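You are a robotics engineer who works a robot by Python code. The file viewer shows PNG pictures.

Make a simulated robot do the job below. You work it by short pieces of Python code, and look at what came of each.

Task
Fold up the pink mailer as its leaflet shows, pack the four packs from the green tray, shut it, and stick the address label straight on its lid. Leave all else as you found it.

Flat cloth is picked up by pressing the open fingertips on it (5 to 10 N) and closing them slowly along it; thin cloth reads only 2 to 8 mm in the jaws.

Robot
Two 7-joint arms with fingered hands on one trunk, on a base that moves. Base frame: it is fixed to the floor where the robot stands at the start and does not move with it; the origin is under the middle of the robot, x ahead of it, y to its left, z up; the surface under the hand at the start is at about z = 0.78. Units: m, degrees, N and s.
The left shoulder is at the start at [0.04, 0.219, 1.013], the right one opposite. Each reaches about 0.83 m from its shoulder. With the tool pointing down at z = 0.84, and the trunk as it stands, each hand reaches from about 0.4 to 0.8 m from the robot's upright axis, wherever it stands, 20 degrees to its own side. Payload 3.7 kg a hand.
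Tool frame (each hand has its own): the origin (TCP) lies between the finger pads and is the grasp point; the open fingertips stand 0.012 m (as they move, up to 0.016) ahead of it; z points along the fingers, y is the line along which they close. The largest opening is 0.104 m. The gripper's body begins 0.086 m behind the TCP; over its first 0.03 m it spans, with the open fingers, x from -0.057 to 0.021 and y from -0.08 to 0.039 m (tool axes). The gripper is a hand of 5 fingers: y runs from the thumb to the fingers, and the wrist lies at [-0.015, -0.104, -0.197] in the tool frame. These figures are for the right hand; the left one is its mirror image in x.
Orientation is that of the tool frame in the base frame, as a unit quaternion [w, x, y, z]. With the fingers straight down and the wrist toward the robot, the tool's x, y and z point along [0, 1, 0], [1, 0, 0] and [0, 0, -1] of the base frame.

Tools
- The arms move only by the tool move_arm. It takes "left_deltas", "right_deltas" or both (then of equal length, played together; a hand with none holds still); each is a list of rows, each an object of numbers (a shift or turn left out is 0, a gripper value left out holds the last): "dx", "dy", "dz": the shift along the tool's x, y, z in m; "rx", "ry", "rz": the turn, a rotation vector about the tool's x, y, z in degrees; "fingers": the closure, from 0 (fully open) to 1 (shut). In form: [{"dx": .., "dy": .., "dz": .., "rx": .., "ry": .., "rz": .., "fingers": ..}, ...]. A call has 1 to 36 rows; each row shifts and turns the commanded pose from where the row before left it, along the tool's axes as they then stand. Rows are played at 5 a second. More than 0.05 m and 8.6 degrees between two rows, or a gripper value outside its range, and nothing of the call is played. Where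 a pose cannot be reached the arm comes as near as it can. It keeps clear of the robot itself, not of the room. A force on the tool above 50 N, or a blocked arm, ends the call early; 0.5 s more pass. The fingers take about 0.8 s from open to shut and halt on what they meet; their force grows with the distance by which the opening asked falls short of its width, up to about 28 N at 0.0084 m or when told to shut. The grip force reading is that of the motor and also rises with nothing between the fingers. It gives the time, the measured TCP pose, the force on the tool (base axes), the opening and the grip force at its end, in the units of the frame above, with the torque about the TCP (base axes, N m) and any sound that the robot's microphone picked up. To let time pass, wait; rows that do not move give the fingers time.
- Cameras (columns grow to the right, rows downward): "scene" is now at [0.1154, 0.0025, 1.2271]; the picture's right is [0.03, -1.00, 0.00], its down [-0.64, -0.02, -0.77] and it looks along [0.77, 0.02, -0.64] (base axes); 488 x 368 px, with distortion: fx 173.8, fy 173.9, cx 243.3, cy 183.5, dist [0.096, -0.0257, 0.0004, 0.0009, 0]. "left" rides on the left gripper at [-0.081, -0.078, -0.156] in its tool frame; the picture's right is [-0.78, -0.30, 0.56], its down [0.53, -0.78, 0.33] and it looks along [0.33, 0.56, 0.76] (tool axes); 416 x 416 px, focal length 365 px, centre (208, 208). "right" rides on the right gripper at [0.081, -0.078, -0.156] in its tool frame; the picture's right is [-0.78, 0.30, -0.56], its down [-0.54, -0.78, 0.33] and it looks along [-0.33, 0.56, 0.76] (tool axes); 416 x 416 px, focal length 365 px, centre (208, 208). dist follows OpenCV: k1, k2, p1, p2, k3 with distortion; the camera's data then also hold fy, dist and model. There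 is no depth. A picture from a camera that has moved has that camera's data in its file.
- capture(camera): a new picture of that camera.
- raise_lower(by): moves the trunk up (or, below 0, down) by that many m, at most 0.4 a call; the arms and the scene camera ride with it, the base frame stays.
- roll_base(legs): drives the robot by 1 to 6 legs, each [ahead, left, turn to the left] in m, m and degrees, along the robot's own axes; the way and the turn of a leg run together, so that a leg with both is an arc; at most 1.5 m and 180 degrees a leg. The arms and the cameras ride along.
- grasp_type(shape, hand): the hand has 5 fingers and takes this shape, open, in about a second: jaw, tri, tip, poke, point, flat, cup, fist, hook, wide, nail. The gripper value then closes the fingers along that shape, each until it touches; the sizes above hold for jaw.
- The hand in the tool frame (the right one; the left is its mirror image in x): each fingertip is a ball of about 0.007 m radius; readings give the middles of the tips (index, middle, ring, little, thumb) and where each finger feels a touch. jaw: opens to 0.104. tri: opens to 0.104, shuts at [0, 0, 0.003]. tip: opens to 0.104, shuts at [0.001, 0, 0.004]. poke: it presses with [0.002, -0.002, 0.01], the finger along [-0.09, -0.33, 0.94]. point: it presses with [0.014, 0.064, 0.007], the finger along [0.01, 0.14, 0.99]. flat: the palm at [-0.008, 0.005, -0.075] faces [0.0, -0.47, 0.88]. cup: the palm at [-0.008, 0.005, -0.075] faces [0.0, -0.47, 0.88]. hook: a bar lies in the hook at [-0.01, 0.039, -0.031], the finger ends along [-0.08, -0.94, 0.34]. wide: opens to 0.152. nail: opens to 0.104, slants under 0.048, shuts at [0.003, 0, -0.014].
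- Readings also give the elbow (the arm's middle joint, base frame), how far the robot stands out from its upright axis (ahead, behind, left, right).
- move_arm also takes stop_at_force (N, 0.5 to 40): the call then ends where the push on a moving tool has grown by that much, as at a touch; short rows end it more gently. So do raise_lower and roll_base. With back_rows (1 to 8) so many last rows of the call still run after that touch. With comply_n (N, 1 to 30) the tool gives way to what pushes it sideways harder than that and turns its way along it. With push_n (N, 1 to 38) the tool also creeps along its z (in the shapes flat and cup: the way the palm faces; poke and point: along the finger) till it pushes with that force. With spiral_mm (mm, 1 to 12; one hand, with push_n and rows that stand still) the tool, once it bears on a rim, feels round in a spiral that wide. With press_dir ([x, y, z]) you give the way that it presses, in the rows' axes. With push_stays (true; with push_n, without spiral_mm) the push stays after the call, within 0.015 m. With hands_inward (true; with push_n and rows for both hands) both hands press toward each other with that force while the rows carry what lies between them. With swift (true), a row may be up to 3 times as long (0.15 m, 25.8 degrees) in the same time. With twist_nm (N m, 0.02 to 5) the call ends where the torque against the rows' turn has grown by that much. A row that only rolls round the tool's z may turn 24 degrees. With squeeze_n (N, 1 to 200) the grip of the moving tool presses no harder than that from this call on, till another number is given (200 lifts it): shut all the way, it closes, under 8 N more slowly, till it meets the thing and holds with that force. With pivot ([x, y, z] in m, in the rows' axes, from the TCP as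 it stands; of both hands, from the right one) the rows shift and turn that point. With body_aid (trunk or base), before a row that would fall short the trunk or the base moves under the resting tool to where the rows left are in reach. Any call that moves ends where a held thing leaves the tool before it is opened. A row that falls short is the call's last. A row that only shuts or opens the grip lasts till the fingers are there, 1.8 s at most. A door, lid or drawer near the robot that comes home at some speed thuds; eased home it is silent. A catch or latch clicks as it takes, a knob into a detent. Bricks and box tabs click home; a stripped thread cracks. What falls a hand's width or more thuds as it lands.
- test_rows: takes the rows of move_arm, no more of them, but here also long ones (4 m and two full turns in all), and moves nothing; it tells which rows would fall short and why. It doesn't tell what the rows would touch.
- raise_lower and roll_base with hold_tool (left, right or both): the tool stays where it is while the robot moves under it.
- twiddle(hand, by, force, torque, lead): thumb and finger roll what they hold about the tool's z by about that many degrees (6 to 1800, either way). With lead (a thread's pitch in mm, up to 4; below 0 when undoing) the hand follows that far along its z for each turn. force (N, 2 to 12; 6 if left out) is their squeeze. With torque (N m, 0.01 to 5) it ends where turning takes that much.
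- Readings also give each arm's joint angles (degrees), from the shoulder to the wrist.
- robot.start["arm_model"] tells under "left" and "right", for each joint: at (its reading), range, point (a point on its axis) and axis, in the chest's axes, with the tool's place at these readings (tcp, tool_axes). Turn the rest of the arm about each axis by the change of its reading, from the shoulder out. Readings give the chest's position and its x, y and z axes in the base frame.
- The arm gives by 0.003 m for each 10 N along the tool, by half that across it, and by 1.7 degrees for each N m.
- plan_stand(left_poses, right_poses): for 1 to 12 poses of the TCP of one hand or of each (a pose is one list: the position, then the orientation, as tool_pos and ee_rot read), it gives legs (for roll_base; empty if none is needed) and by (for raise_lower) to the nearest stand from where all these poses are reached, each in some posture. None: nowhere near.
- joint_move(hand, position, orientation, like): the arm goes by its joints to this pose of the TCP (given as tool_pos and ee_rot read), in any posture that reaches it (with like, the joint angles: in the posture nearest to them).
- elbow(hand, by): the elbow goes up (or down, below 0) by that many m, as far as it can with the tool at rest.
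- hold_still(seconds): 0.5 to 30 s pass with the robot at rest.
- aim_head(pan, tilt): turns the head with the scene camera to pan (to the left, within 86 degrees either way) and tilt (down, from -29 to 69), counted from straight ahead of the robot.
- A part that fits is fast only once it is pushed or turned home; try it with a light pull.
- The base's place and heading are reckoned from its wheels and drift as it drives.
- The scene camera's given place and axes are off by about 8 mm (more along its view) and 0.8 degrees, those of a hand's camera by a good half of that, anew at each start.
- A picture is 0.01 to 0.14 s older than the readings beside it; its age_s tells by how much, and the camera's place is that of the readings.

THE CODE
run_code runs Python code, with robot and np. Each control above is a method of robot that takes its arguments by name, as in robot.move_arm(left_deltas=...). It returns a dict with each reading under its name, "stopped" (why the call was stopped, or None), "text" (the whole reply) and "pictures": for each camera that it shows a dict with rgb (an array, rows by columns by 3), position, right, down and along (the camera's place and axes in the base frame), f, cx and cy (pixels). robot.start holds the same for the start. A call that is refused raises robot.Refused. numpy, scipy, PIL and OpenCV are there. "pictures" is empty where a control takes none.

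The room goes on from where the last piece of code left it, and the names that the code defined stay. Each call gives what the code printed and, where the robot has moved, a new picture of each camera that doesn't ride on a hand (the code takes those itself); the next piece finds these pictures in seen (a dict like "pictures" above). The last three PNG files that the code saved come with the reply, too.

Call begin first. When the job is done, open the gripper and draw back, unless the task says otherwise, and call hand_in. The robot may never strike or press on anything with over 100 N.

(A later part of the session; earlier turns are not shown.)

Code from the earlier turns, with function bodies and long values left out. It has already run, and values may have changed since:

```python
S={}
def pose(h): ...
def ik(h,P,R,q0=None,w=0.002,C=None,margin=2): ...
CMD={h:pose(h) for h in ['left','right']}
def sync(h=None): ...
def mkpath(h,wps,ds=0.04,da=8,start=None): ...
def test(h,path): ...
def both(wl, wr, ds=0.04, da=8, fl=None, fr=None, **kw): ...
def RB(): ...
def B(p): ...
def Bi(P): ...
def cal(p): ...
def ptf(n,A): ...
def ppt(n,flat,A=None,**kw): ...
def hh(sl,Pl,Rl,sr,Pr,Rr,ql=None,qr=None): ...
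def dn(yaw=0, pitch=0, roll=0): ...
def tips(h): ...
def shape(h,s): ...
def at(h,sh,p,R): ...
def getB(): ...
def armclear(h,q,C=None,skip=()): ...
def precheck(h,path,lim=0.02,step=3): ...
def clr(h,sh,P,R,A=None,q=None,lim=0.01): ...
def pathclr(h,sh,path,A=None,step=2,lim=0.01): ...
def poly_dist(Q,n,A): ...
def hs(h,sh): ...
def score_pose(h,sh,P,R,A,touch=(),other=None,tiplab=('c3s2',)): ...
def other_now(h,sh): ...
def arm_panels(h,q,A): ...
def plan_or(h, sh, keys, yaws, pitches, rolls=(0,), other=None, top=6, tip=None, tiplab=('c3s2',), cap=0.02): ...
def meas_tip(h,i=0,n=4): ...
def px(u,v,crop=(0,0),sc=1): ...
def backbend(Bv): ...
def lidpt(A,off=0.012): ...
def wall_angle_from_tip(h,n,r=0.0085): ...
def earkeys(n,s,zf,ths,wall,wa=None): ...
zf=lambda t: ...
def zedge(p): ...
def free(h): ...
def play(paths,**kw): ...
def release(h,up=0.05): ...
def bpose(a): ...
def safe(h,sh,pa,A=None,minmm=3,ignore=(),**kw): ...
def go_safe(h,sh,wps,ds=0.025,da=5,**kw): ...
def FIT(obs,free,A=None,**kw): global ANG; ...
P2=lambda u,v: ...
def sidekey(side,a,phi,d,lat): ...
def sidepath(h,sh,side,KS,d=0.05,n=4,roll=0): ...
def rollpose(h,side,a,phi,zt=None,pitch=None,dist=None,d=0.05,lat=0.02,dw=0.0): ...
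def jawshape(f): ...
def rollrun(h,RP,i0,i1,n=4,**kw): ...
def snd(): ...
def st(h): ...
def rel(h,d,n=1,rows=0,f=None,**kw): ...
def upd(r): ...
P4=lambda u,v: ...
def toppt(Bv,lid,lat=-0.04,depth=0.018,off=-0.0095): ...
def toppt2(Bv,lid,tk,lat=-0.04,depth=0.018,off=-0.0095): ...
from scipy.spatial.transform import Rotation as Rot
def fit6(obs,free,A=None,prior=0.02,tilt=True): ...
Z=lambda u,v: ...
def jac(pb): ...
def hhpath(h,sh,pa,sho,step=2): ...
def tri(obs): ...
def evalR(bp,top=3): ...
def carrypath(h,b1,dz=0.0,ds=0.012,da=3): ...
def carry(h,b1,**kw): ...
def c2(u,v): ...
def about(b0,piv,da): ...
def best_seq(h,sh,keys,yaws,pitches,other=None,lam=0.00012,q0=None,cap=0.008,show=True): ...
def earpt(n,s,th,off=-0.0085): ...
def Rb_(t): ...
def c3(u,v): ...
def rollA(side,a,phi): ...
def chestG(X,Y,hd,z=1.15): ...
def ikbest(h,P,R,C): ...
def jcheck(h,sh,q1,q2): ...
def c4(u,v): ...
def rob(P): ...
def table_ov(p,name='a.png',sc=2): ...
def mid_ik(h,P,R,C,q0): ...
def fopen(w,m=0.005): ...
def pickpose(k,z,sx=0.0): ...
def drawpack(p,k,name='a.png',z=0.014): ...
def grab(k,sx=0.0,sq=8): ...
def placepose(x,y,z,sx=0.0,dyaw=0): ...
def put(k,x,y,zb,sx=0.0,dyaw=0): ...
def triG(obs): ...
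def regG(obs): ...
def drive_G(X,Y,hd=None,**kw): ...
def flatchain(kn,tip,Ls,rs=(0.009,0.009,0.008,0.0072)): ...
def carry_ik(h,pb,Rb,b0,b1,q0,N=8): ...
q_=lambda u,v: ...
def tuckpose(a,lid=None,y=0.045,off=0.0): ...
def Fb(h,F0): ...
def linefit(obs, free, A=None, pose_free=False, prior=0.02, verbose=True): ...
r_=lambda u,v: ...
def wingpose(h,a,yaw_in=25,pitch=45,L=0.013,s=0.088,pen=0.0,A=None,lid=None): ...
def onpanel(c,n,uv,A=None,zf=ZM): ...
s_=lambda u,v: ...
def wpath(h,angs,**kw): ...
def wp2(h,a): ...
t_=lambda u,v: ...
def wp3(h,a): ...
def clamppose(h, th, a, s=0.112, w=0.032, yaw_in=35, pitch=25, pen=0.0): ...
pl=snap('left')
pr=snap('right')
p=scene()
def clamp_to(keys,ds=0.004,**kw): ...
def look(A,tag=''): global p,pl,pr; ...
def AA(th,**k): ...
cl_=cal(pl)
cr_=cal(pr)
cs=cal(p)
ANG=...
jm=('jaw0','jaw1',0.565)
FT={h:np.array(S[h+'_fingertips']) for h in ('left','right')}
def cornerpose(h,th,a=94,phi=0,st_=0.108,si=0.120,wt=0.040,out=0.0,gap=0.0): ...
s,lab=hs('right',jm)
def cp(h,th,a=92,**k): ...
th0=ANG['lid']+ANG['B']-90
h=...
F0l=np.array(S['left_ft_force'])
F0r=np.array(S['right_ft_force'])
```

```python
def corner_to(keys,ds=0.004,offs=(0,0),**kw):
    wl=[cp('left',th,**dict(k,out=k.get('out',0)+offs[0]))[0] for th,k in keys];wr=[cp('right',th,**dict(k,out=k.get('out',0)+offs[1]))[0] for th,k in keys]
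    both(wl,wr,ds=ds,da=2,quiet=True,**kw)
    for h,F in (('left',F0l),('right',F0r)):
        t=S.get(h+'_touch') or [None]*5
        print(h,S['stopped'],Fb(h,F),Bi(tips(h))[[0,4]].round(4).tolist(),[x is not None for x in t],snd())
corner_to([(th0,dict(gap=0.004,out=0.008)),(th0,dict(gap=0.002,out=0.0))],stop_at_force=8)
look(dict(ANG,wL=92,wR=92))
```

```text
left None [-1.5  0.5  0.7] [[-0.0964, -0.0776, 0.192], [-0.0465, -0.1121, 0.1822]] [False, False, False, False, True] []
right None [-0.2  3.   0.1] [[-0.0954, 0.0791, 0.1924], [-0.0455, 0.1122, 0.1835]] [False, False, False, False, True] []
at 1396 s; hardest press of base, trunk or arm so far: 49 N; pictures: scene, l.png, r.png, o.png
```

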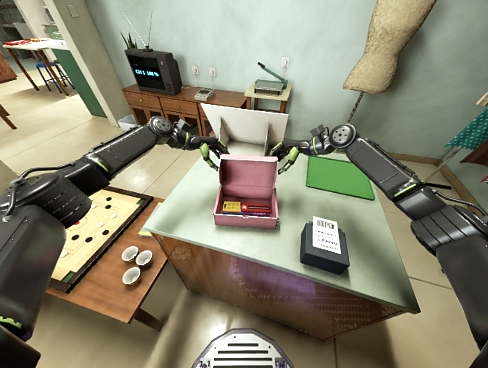

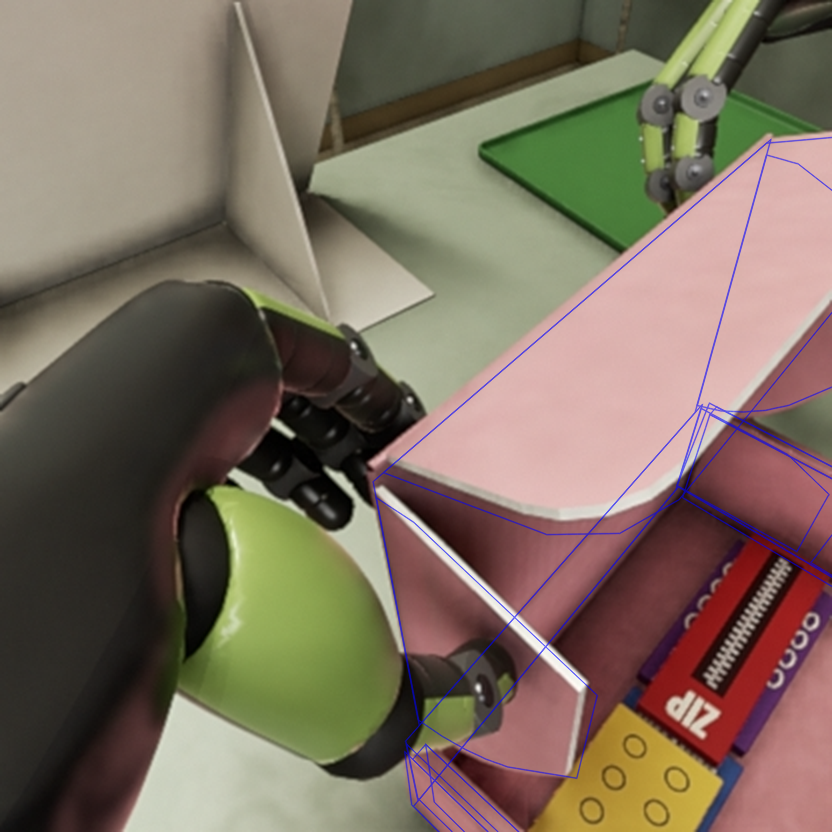

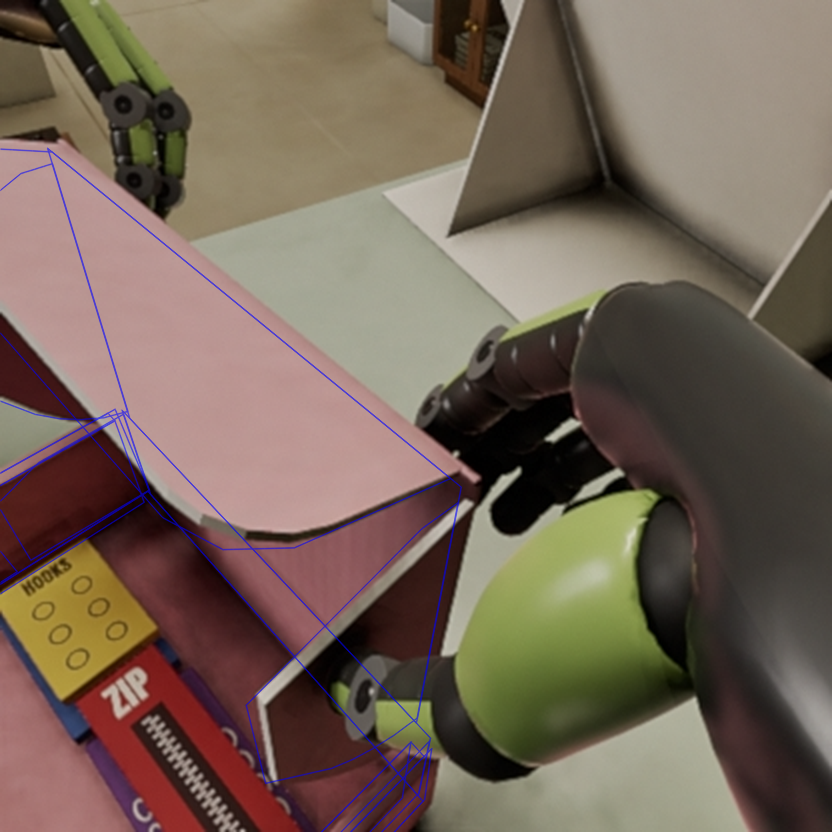

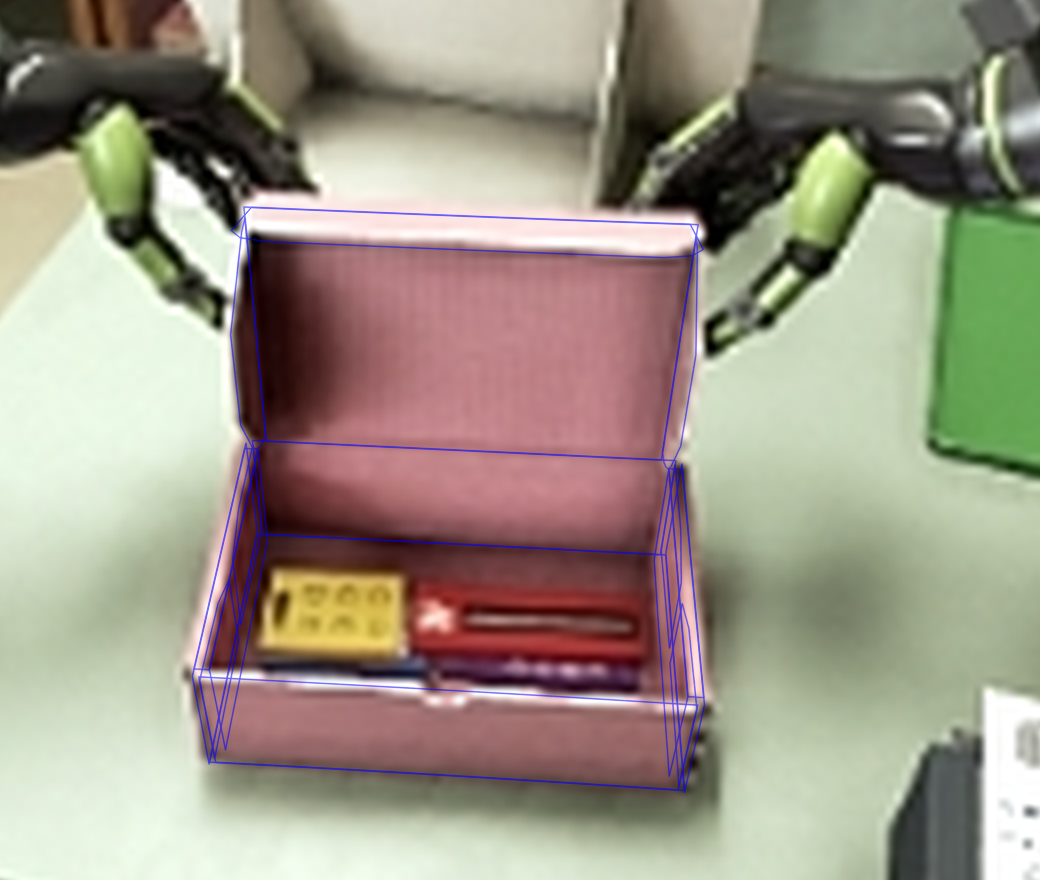

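```python
OF=(-0.002,-0.0015)
corner_to([(th0,dict(gap=0.001))]+[(t,{}) for t in (2,8,14,21,28)],offs=OF,stop_at_force=8)
look(AA(28,wL=94,wR=94))
```

```text
left None [-2.1 -0.2  1.2] [[-0.0344, -0.0714, 0.1736], [0.0072, -0.1112, 0.1529]] [True, False, False, False, True] []
right None [-0.9  2.8  0.6] [[-0.0332, 0.0737, 0.1749], [0.0089, 0.1112, 0.1537]] [True, False, False, False, True] []
at 1401 s; hardest press of base, trunk or arm so far: 49 N; pictures: scene, l.png, r.png, o.png
```

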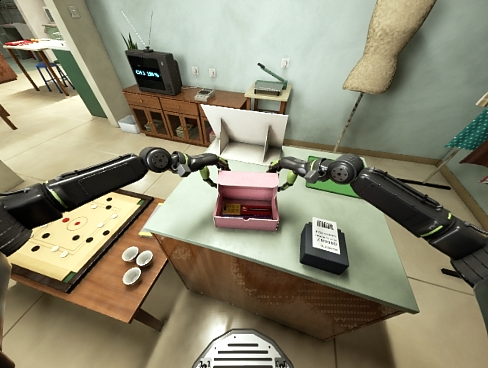

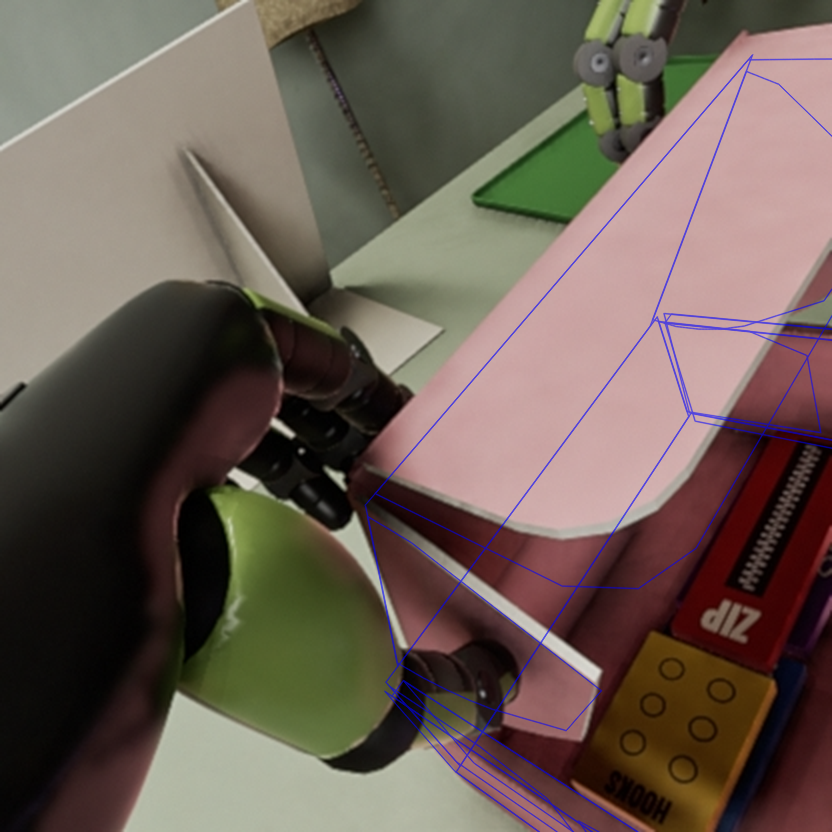

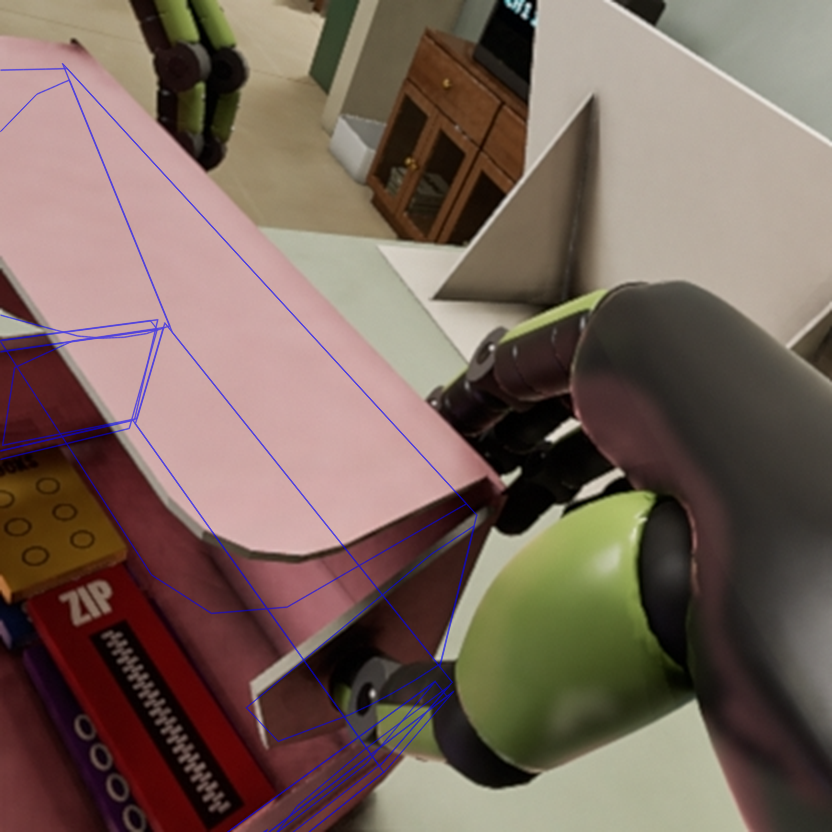

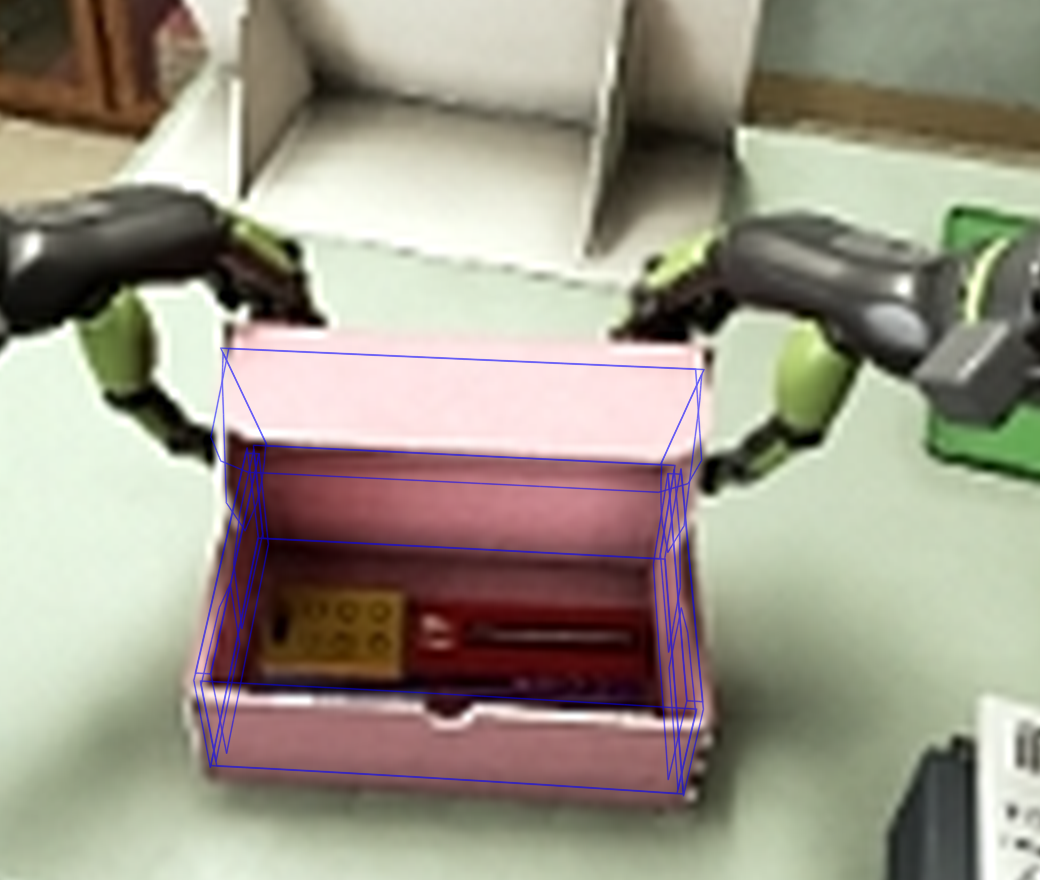

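```python
cl_=cal(pl);cr_=cal(pr);cs=cal(p);bb=np.array(getB())
A=linefit([(cl_,'wR',(-0.1455-0.117,-0.167),None,r_(600,676)),(cl_,'wR',(-0.1455-0.064,-0.1667),None,r_(585,740)),(cl_,'lid',(-0.2895,-0.1045),None,r_(355,472)),(cl_,'lid',(-0.2895,0.1045),None,r_(746,36)),(cl_,'tuck',(-0.355,-0.083),(-0.355,0.083),[r_(720,424),r_(820,262)]),
 (cr_,'wL',(-0.1455-0.117,0.167),None,r_(254,688)),(cr_,'wL',(-0.1455-0.064,0.1667),None,r_(264,746)),(cr_,'lid',(-0.2895,0.1045),None,r_(500,487)),(cr_,'lid',(-0.2895,-0.1045),None,r_(73,44)),(cr_,'tuck',(-0.355,-0.083),(-0.355,0.083),[r_(10,282),r_(150,480)]),
 (cs,'F',(0.1455,0.112),None,t_(703,724)),(cs,'F',(0.1455,-0.112),None,t_(198,692)),(cs,'F',(0.074,-0.112),None,t_(212,774)),(cs,'F',(0.074,0.112),None,t_(686,802)),(cs,'lid',(-0.2895,-0.1045),None,t_(228,325)),(cs,'lid',(-0.2895,0.1045),None,t_(706,348))],['lid','wL','wR','tuck'],AA(22,wL=95,wR=95),pose_free=True)
print(bb, A['lid']+A['B']-90)
for h,n in (('left','wR'),('right','wL')):
    T=Bi(tips(h));Rw,tw=ptf(n,A);Rl,tl=ptf('lid',A);print(h,((T[4]-tw)@Rw).round(4),((T[0]-tl)@Rl).round(4))
```

```text
pose [-0.1419, -0.029, 193.0306] {'lid': 23.8, 'wL': 94.7, 'wR': 90.9, 'tuck': 71.5} res [ 0.2  0.6 -0.7 -1.3 -2.7  2.5 -2.4 -1.4  0.2  0.5 -0.5  0.8  0.5 -1.1
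  2.1  3.5 -0.7  0.2 -0.2 -0.4  0.1  2.1  0.2  3.6  0.9  4.2 -0.8  3.6
 -1.4  1.9  0.7  0.9]
[-1.29541994e-01 -2.45877133e-02  1.92592231e+02] 21.199152523459645
left [-0.2458 -0.1413 -0.0073] [-0.2499 -0.0733 -0.0084]
right [-0.2473  0.1441 -0.0073] [-0.2523  0.0725 -0.0063]
at 1401 s; hardest press of base, trunk or arm so far: 49 N; pictures: none, as the robot has not moved
```

```python
ANG['tuck']=71.
def cp(h,th,a=92,**k):
    return cornerpose(h,th,a,phi=33,si=np.interp(th,[21,55],[0.106,0.094]),st_=np.interp(th,[21,55],[0.101,0.104]),wt=0.038,**k)
for h in ('left','right'):
    (P,R),_,_=cp(h,21.2);print(((P-CMD[h][0])@RB()).round(4),np.degrees(Rot.from_matrix(R@CMD[h][1].T).magnitude()).round(1),Bi(tips(h))[[0,4]].round(4),np.round(_ if False else cp(h,21.2)[1],4))
```

```text
[ 0.0002 -0.0009  0.001 ] 4.3 [[-0.0488 -0.0733  0.1738]
 [-0.0066 -0.1127  0.1531]] [[-0.0469 -0.0722  0.1748]
 [-0.0051 -0.1117  0.1533]]
[-0.0012  0.0031  0.001 ] 4.4 [[-0.0459  0.0725  0.1753]
 [-0.003   0.11    0.1533]] [[-0.0469  0.0746  0.1748]
 [-0.0051  0.1117  0.1533]]
at 1401 s; hardest press of base, trunk or arm so far: 49 N; pictures: none, as the robot has not moved
```

```python
OF=(-0.0012,-0.003)
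corner_to([(t,{}) for t in (25,30,35)],offs=OF,stop_at_force=5)
corner_to([(t,{}) for t in (40,44)],offs=OF,stop_at_force=5)
look(AA(44,wL=94,wR=94))
```

```text
left None [-0.9 -1.4  1.5] [[-0.0266, -0.0689, 0.1618], [0.0115, -0.1087, 0.135]] [True, False, False, False, True] []
right None [-1.4  1.4  1.3] [[-0.0252, 0.0719, 0.162], [0.0145, 0.11, 0.1351]] [True, False, False, False, True] []
left None [-1.4  1.1  2.3] [[-0.0145, -0.0721, 0.1508], [0.0213, -0.1107, 0.1219]] [True, False, False, False, True] []
right None [-1.   3.   1.3] [[-0.015, 0.0732, 0.1508], [0.022, 0.1098, 0.1213]] [True, False, False, False, True] []
at 1405 s; hardest press of base, trunk or arm so far: 49 N; pictures: scene, l.png, r.png, o.png
```

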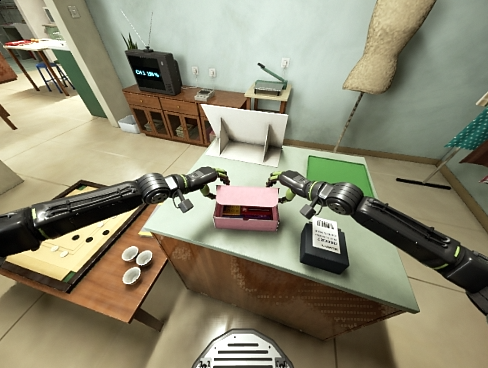

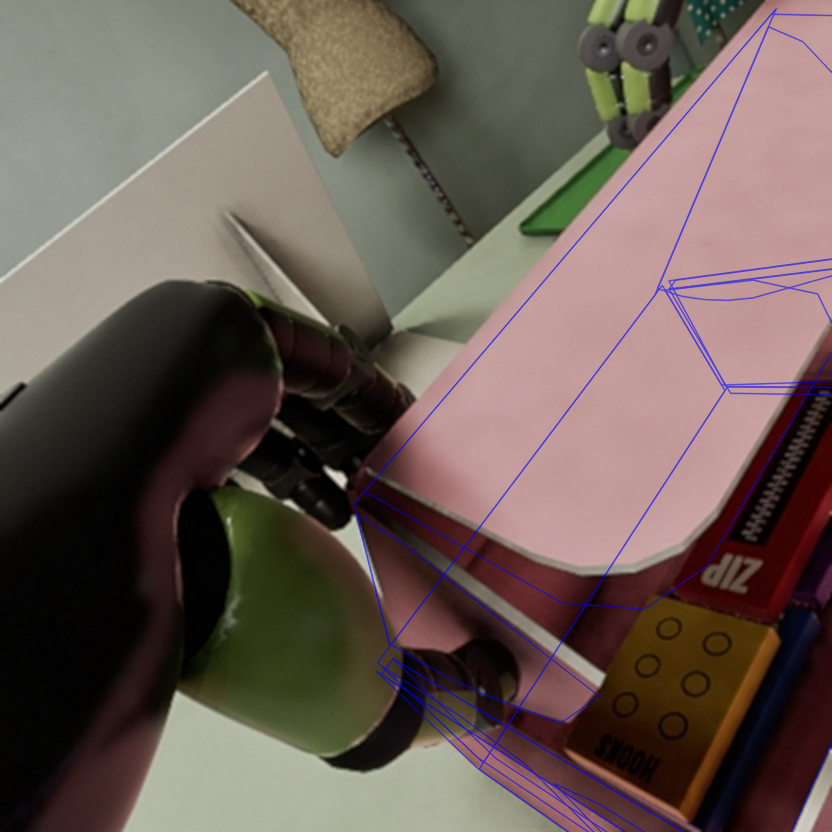

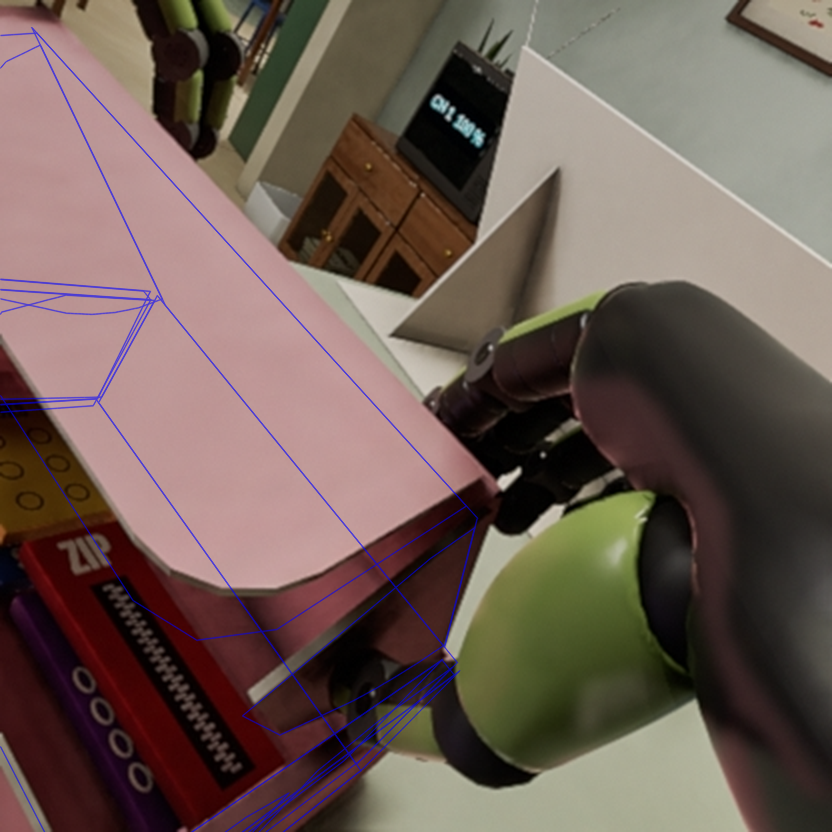

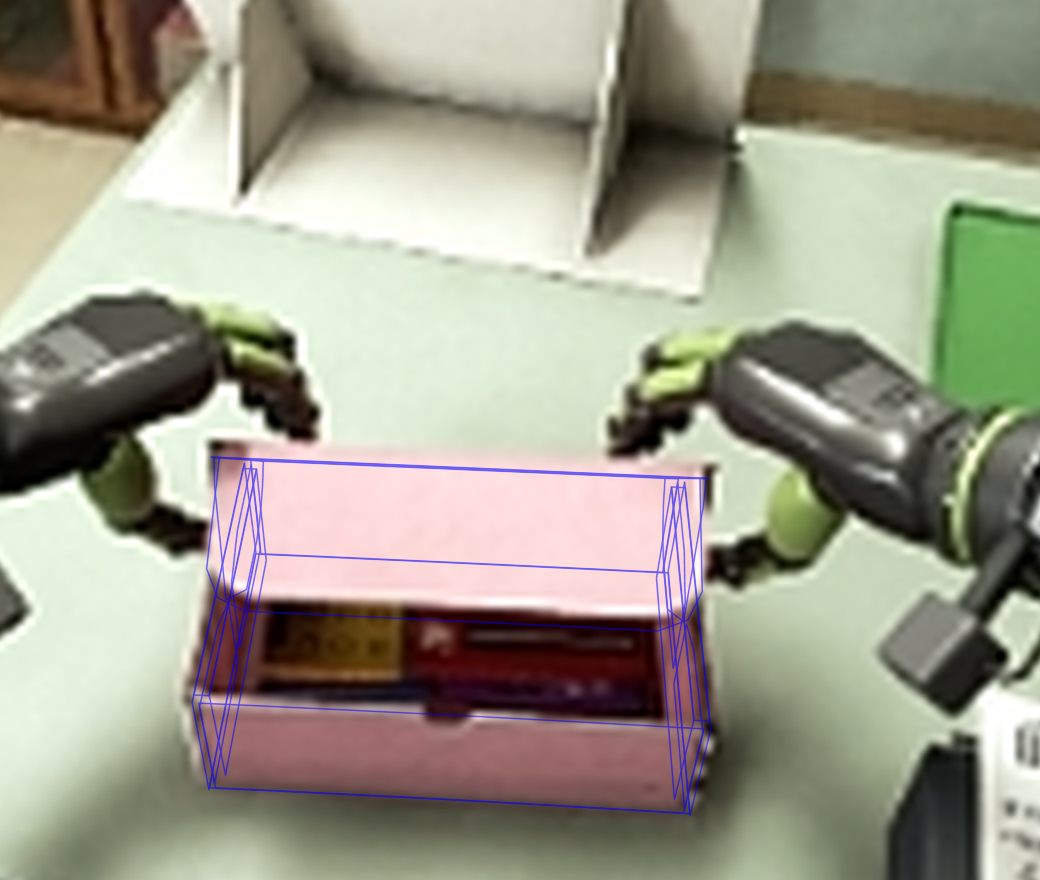

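```python
corner_to([(t,{}) for t in (48,52)],offs=(-0.0005,-0.002),stop_at_force=5)
corner_to([(t,{}) for t in (55,58)],offs=(0.0005,-0.001),stop_at_force=5)
look(AA(56,wL=91,wR=91))
```

```text
left None [-2.4  0.5  1.6] [[-0.0085, -0.0721, 0.1373], [0.0256, -0.1108, 0.1067]] [True, False, False, False, True] []
right None [-0.4  2.3  0.4] [[-0.0071, 0.0746, 0.1389], [0.0293, 0.1116, 0.1082]] [True, False, False, False, True] []
left None [-1.9  0.9  1.4] [[-0.0026, -0.074, 0.1302], [0.03, -0.1119, 0.0962]] [True, False, False, False, True] []
right None [-0.8  1.6  1. ] [[-0.002, 0.0746, 0.1304], [0.0306, 0.1131, 0.0959]] [True, False, False, False, True] []
at 1408 s; hardest press of base, trunk or arm so far: 49 N; pictures: scene, l.png, r.png, o.png
```

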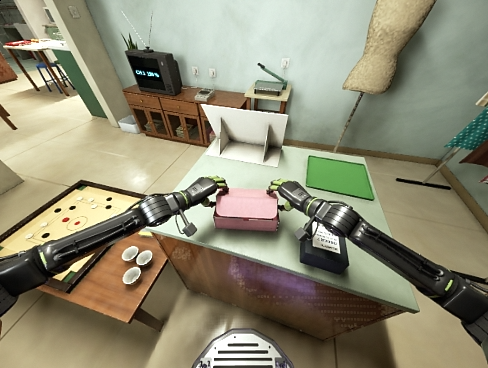

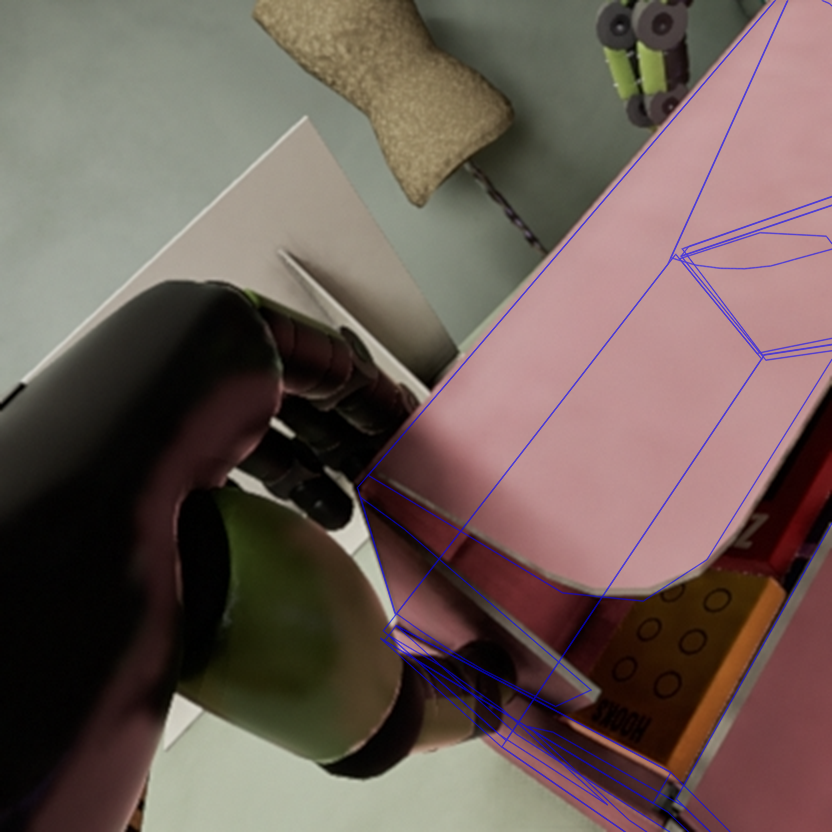

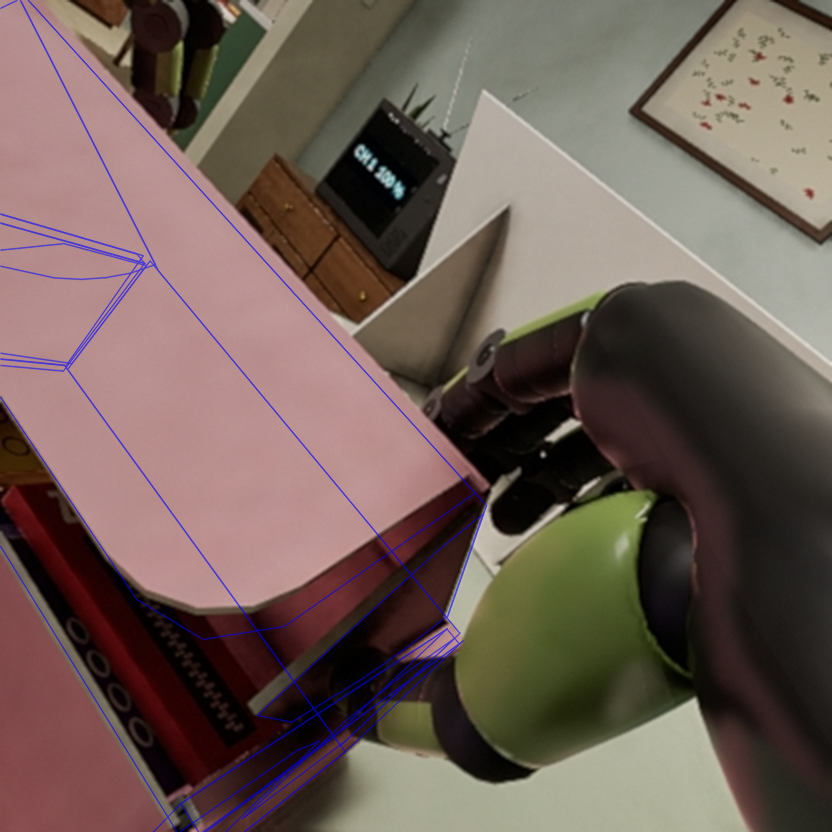

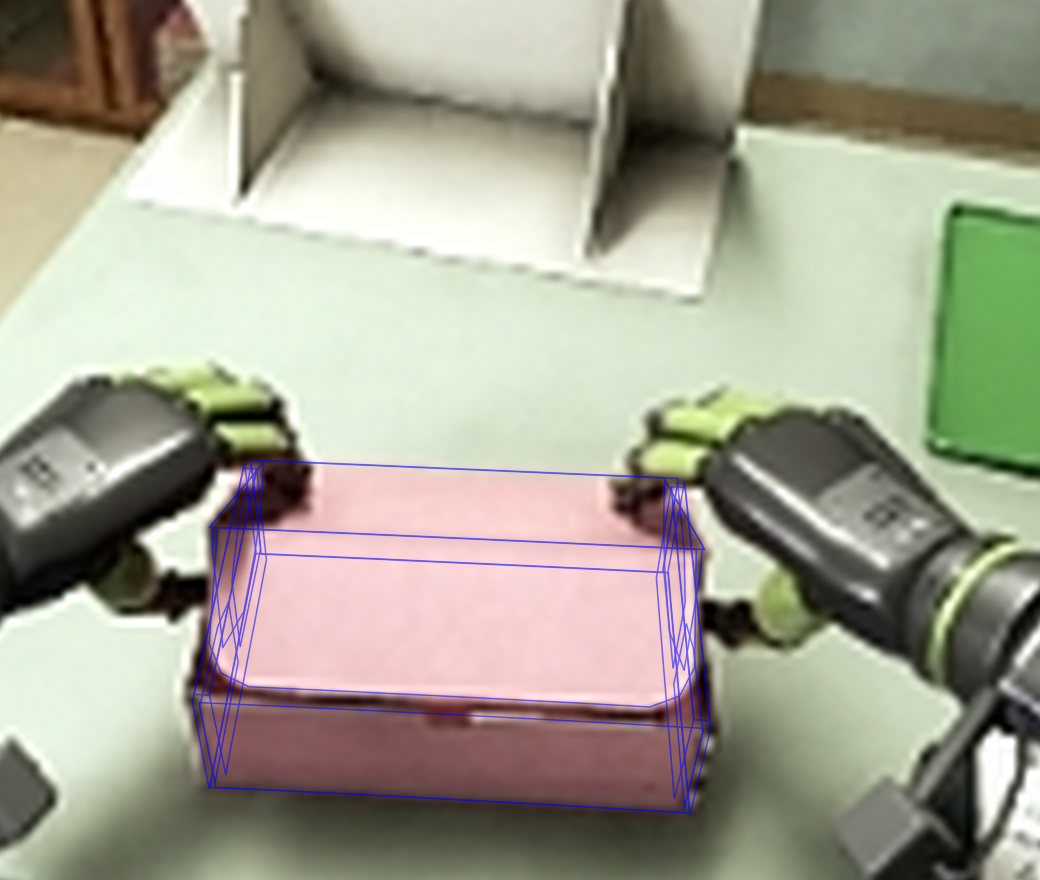

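```python
cl_=cal(pl);cr_=cal(pr);cs=cal(p);bb=np.array(getB())
A=linefit([(cl_,'wR',(-0.1455-0.117,-0.167),None,r_(598,694)),(cl_,'lid',(-0.2895,-0.1045),None,r_(358,482)),(cl_,'tuck',(-0.355,-0.083),(-0.355,0.083),[r_(745,512),r_(820,390)]),(cl_,'F',(0.1455,-0.112),None,r_(678,800)),(cl_,'F',(0.1455,-0.112),(0.1455,0.112),[r_(820,550)]),
 (cr_,'wL',(-0.1455-0.117,0.167),None,r_(252,708)),(cr_,'lid',(-0.2895,0.1045),None,r_(488,488)),(cr_,'tuck',(-0.355,-0.083),(-0.355,0.083),[r_(10,415),r_(100,548)]),(cr_,'F',(0.1455,0.112),None,r_(176,803)),(cr_,'F',(0.1455,-0.112),(0.1455,0.112),[r_(10,555)]),
 (cs,'F',(0.1455,0.112),None,t_(703,727)),(cs,'F',(0.1455,-0.112),None,t_(198,698)),(cs,'F',(0.074,-0.112),None,t_(212,786)),(cs,'F',(0.074,0.112),None,t_(688,812))],['lid','wL','wR','tuck'],AA(56,wL=91,wR=91),pose_free=True)
print(bb, A['lid']+A['B']-90);ANG=dict(A,wL=89.,wR=89.)
for h,n in (('left','wR'),('right','wL')):
    T=Bi(tips(h));Rl,tl=ptf('lid',A);print(h,((T[0]-tl)@Rl).round(4))
def lidpose(th,s=0.055,Y=0.0,yaw_in=75,pitch=15,off=0.0,h='right'):
    A=AA(th);sg=1 if h=='right' else -1;return at(h,'poke',ppt('lid',[-0.1455-s,Y,-0.007-off],A),dn(180+sg*yaw_in,pitch)),A
def tuckp(th,a,e=0.04,Y=-0.01,yaw_in=45,pitch=30,off=0.0):
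    A=AA(th,tuck=a);return at('left','point',ppt('tuck',[-0.2895-e,Y,-0.007-off],A),dn(180-yaw_in,pitch)),A
for yw,pt in ((75,15),(60,10),(90,20)):
  q=S['right_joint angles']
  for th in (56,70,90):
    (P,R),A=lidpose(th,yaw_in=yw,pitch=pt);q,e1,e2=ik('right',P,R,q0=q,w=0.02);print('R',yw,pt,th,q.round().tolist(),round(e1,4),armclear('right',q),clr('right','poke',P,R,A,q,lim=0.012),hh(jm,*pose('left'),'poke',P,R,S['left_joint angles'],q))
for yw,pt in ((45,30),(35,20),(55,35)):
  q=S['left_joint angles']
  for th,a in ((56,71),(58,103),(68,101)):
    (P,R),A=tuckp(th,a,yaw_in=yw,pitch=pt);q,e1,e2=ik('left',P,R,q0=q,w=0.02);print('L',yw,pt,th,a,q.round().tolist(),round(e1,4),armclear('left',q),clr('left','point',P,R,A,q,lim=0.012),hh('point',P,R,'poke',*lidpose(th)[0],q,None))
```

```text
pose [-0.1422, -0.0281, 193.5167] {'lid': 58.7, 'wL': 92.2, 'wR': 91.1, 'tuck': 74.4} res [-2.6 -0.7 -0.4  3.9  0.1  0.4  0.5  1.1  0.7  1.  -0.5 -1.5  7.3 -0.4
 -0.1  1.3 12.3 -1.3 -0.2 -0.2 -0.1  1.5  0.6  0.8 -1.5 -0.3]
[-1.41891551e-01 -2.89815999e-02  1.93030575e+02] 56.02583874233315
left [-0.2399 -0.0723 -0.0046]
right [-0.2402  0.0758 -0.0042]
R 75 15 56 [53.0, 17.0, -42.0, 72.0, 78.0, -66.0, -43.0] 0.0 (0.074, 'disp') {'lid': (0, 'c3s2')} (56, 'c0s2', 'c3s1')
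R 75 15 70 [51.0, 18.0, -42.0, 74.0, 77.0, -65.0, -43.0] 0.0 (0.068, 'disp') {'lid': (0, 'c3s2')} (50, 'c0s2', 'c3s0')
R 75 15 90 [49.0, 18.0, -43.0, 74.0, 77.0, -63.0, -44.0] 0.0 (0.06, 'disp') {'lid': (0, 'c3s2')} (47, 'c0s2', 'c3s0')
R 60 10 56 [56.0, 22.0, -52.0, 81.0, 65.0, -59.0, -15.0] 0.0 (0.09, 'disp') {'lid': (0, 'c3s2')} (56, 'c0s2', 'c3s0')
R 60 10 70 [54.0, 22.0, -52.0, 83.0, 64.0, -58.0, -15.0] 0.0 (0.084, 'disp') {'lid': (0, 'c3s2')} (50, 'c0s2', 'c3s0')
R 60 10 90 [52.0, 23.0, -53.0, 83.0, 63.0, -57.0, -15.0] 0.0 (0.077, 'disp') {'lid': (-1, 'c3s2')} (45, 'c0s2', 'c3s0')
R 90 20 56 [55.0, 10.0, -32.0, 56.0, 84.0, -79.0, -67.0] 0.0001 (0.08, 'disp') {'lid': (0, 'c3s2')} (58, 'c0s2', 'c3s1')
R 90 20 70 [53.0, 11.0, -32.0, 58.0, 84.0, -78.0, -67.0] 0.0 (0.07, 'disp') {'lid': (0, 'c3s2')} (52, 'c0s2', 'c0s0')
R 90 20 90 [50.0, 11.0, -32.0, 59.0, 84.0, -77.0, -68.0] 0.0 (0.061, 'disp') {'lid': (0, 'c3s2')} (47, 'c0s2', 'c0s0')
L 45 30 56 71 [37.0, 53.0, -63.0, 125.0, 24.0, -30.0, 35.0] 0.0 (0.166, 'table') {'tuck': (2, 'c3s2')} (86, 'c3s2', 'c4s1')
L 45 30 58 103 [37.0, 51.0, -64.0, 120.0, 24.0, -26.0, 33.0] 0.0 (0.144, 'table') {'tuck': (-1, 'c3s2')} (74, 'c3s2', 'c4s1')
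L 45 30 68 101 [32.0, 50.0, -64.0, 118.0, 20.0, -24.0, 33.0] 0.0 (0.119, 'table') {'F': (12, 'c3s2'), 'lid': (10, 'c2s0'), 'tuck': (-1, 'c3s2')} (79, 'c3s2', 'c4s1')
L 35 20 56 71 [42.0, 47.0, -64.0, 131.0, 22.0, -56.0, 44.0] 0.0 (0.184, 'table') {'tuck': (1, 'c3s2')} (85, 'c3s2', 'c4s1')
L 35 20 58 103 [41.0, 46.0, -65.0, 127.0, 20.0, -52.0, 43.0] 0.0 (0.162, 'table') {'tuck': (-2, 'c3s2')} (73, 'c3s2', 'c4s1')
L 35 20 68 101 [37.0, 46.0, -66.0, 125.0, 16.0, -49.0, 44.0] 0.0 (0.137, 'table') {'F': (11, 'c3s2'), 'tuck': (-2, 'c3s2')} (76, 'c3s1', 'c4s1')
L 55 35 56 71 [52.0, 56.0, -81.0, 116.0, 36.0, -7.0, 26.0] 0.0 (0.156, 'table') {'tuck': (2, 'c3s2')} (86, 'c3s2', 'c4s1')
L 55 35 58 103 [53.0, 54.0, -84.0, 111.0, 36.0, -4.0, 26.0] 0.0 (0.132, 'table') {'lid': (3, 'c2s0'), 'tuck': (-6, 'c2s0'), 'wR': (4, 'c2s0')} (74, 'c3s2', 'c4s1')
L 55 35 68 101 [48.0, 53.0, -82.0, 108.0, 33.0, -2.0, 24.0] 0.0 (0.109, 'table') {'F': (8, 'c1s1'), 'lid': (-2, 'c2s0'), 'tuck': (-9, 'c2s0'), 'wR': (2, 'c2s0')} (79, 'c3s2', 'c4s1')
at 1408 s; hardest press of base, trunk or arm so far: 49 N; pictures: none, as the robot has not moved
```

```python
both([(CMD['left'][0]+RB()@[0,-0.005,0],None)],[(CMD['right'][0]+RB()@[0,0.005,0],None)],ds=0.002,quiet=True)
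print(S.get('left_touch'),S.get('right_touch'))
h='right';es=np.array([np.sin(np.radians(56)),0,np.cos(np.radians(56))]);en=np.array([-es[2],0,es[0]])
rel(h,0.004*en+[0,0.008,0],n=2);rel(h,0.012*en+[0,0.045,0.01],n=3);sync(h)
print(Fb('left',F0l),S.get('left_touch'))
go_safe(h,jm,[(B([0.0,0.19,0.20]),dn(240,10))],ds=0.02,minmm=2)
shape(h,'poke');sync(h)
LK=dict(yaw_in=60,pitch=10)
pa=mkpath(h,[lidpose(56,off=0.06,Y=0.05,**LK)[0],lidpose(56,off=0.012,**LK)[0]],ds=0.015,da=5)
print(pathclr(h,'poke',pa,step=1),hhpath(h,'poke',pa,jm),precheck(h,pa)[0])
safe(h,'poke',pa);print(S['right_joint angles'],S['right_fingertips'][0])
look(ANG);F0r=np.array(S['right_ft_force'])
```

```text
[[-0.0076, 0.0246, 0.0067], None, None, None, None] [[0.0088, 0.0248, 0.0054], None, None, None, None]
[-1.9  0.7  1.3] [[-0.0089, 0.0247, 0.0062], None, None, None, None]
{} (65, 'c1s1', 'c3s0', 15) (0.169, 'disp', 15)
[72.8, 27.9, -78.6, 80.3, 81.6, -44.0, -9.8] [0.0025, 0.0006, 0.0031]
at 1420 s; hardest press of base, trunk or arm so far: 49 N; pictures: scene, l.png, r.png, o.png
```

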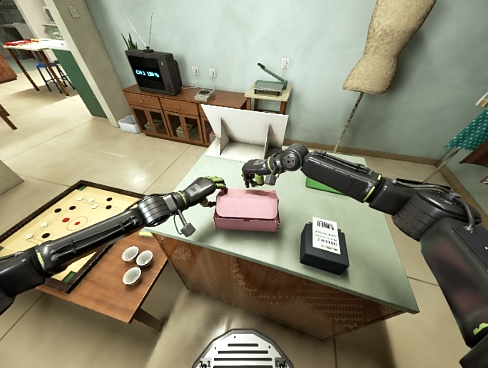

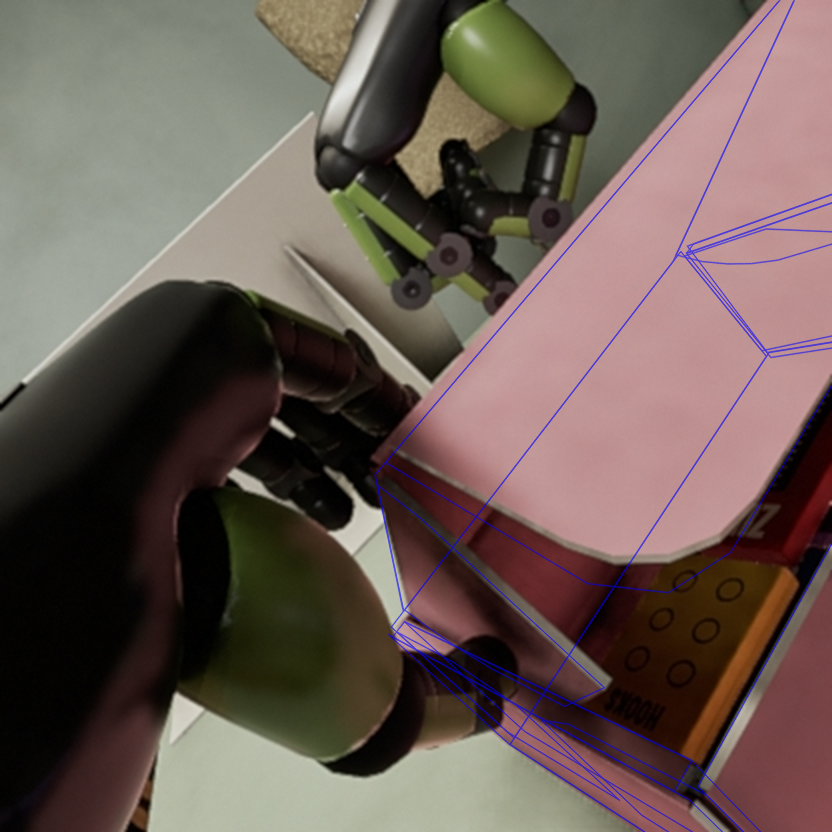

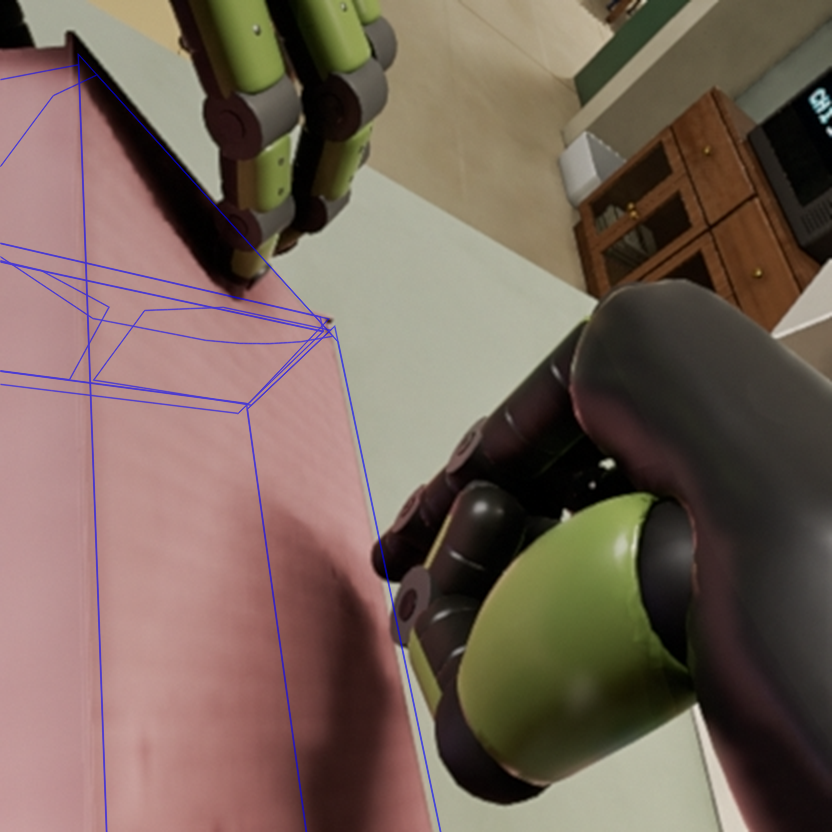

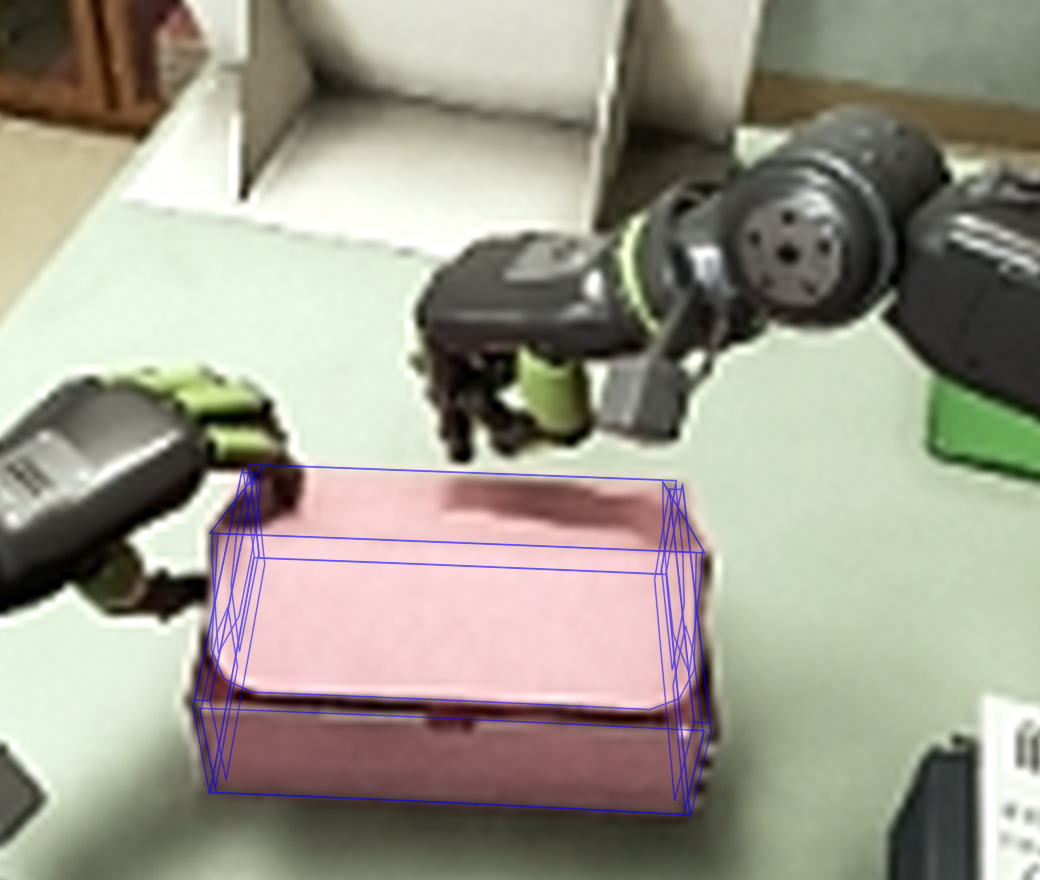

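```python
h='right'
play({h:mkpath(h,[lidpose(56,off=-0.002,**LK)[0]],ds=0.003)},stop_at_force=6,quiet=True);print(S['stopped'],Fb(h,F0r),S.get('right_touch'),S.get('left_touch'))
if S.get('left_touch'):
    play({h:mkpath(h,[lidpose(58,off=-0.003,**LK)[0]],ds=0.001)},stop_at_force=6,quiet=True);print(S['stopped'],Fb(h,F0r),S.get('right_touch'),S.get('left_touch'))
h='left'
rel(h,0.004*en+[0,-0.008,0],n=2);rel(h,0.012*en+[0,-0.045,0.01],n=3);sync(h)
print(Fb('right',F0r),S.get('right_touch'))
TK=dict(yaw_in=40,pitch=25)
go_safe(h,jm,[(B([0.09,-0.22,0.17]),dn(140,25))],ds=0.02,minmm=2)
shape(h,'point');sync(h)
pa=mkpath(h,[tuckp(57,73,off=0.05,Y=-0.05,**TK)[0],tuckp(57,73,off=0.015,**TK)[0]],ds=0.015,da=5)
print(pathclr(h,'point',pa,step=1),hhpath(h,'point',pa,'poke'),precheck(h,pa)[0],test(h,pa)[:30])
safe(h,'point',pa);print(S['left_joint angles'],S['left_fingertips'][0])
look(AA(57));F0l=np.array(S['left_ft_force'])
```

```text
None [-0.2 -0.1 -0.1] None [[-0.0083, 0.0257, 0.0054], None, None, None, None]
None [-0.2 -0.3  2.2] [[0.0051, 0.0023, 0.0098], None, None, None, None] [[-0.0102, 0.0238, 0.0067], None, None, None, None]
[-0.2 -0.2  0.6] [[0.0053, -0.0036, 0.007], None, None, None, None]
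{} (81, 'c3s2', 'c4s0', 13) (0.183, 'table', 13) every row is in reach
left fin
[58.1, 55.0, -85.0, 131.7, 12.6, -40.5, 59.4] [-0.0132, 0.0636, 0.0003]
at 1434 s; hardest press of base, trunk or arm so far: 49 N; pictures: scene, l.png, r.png, o.png
```

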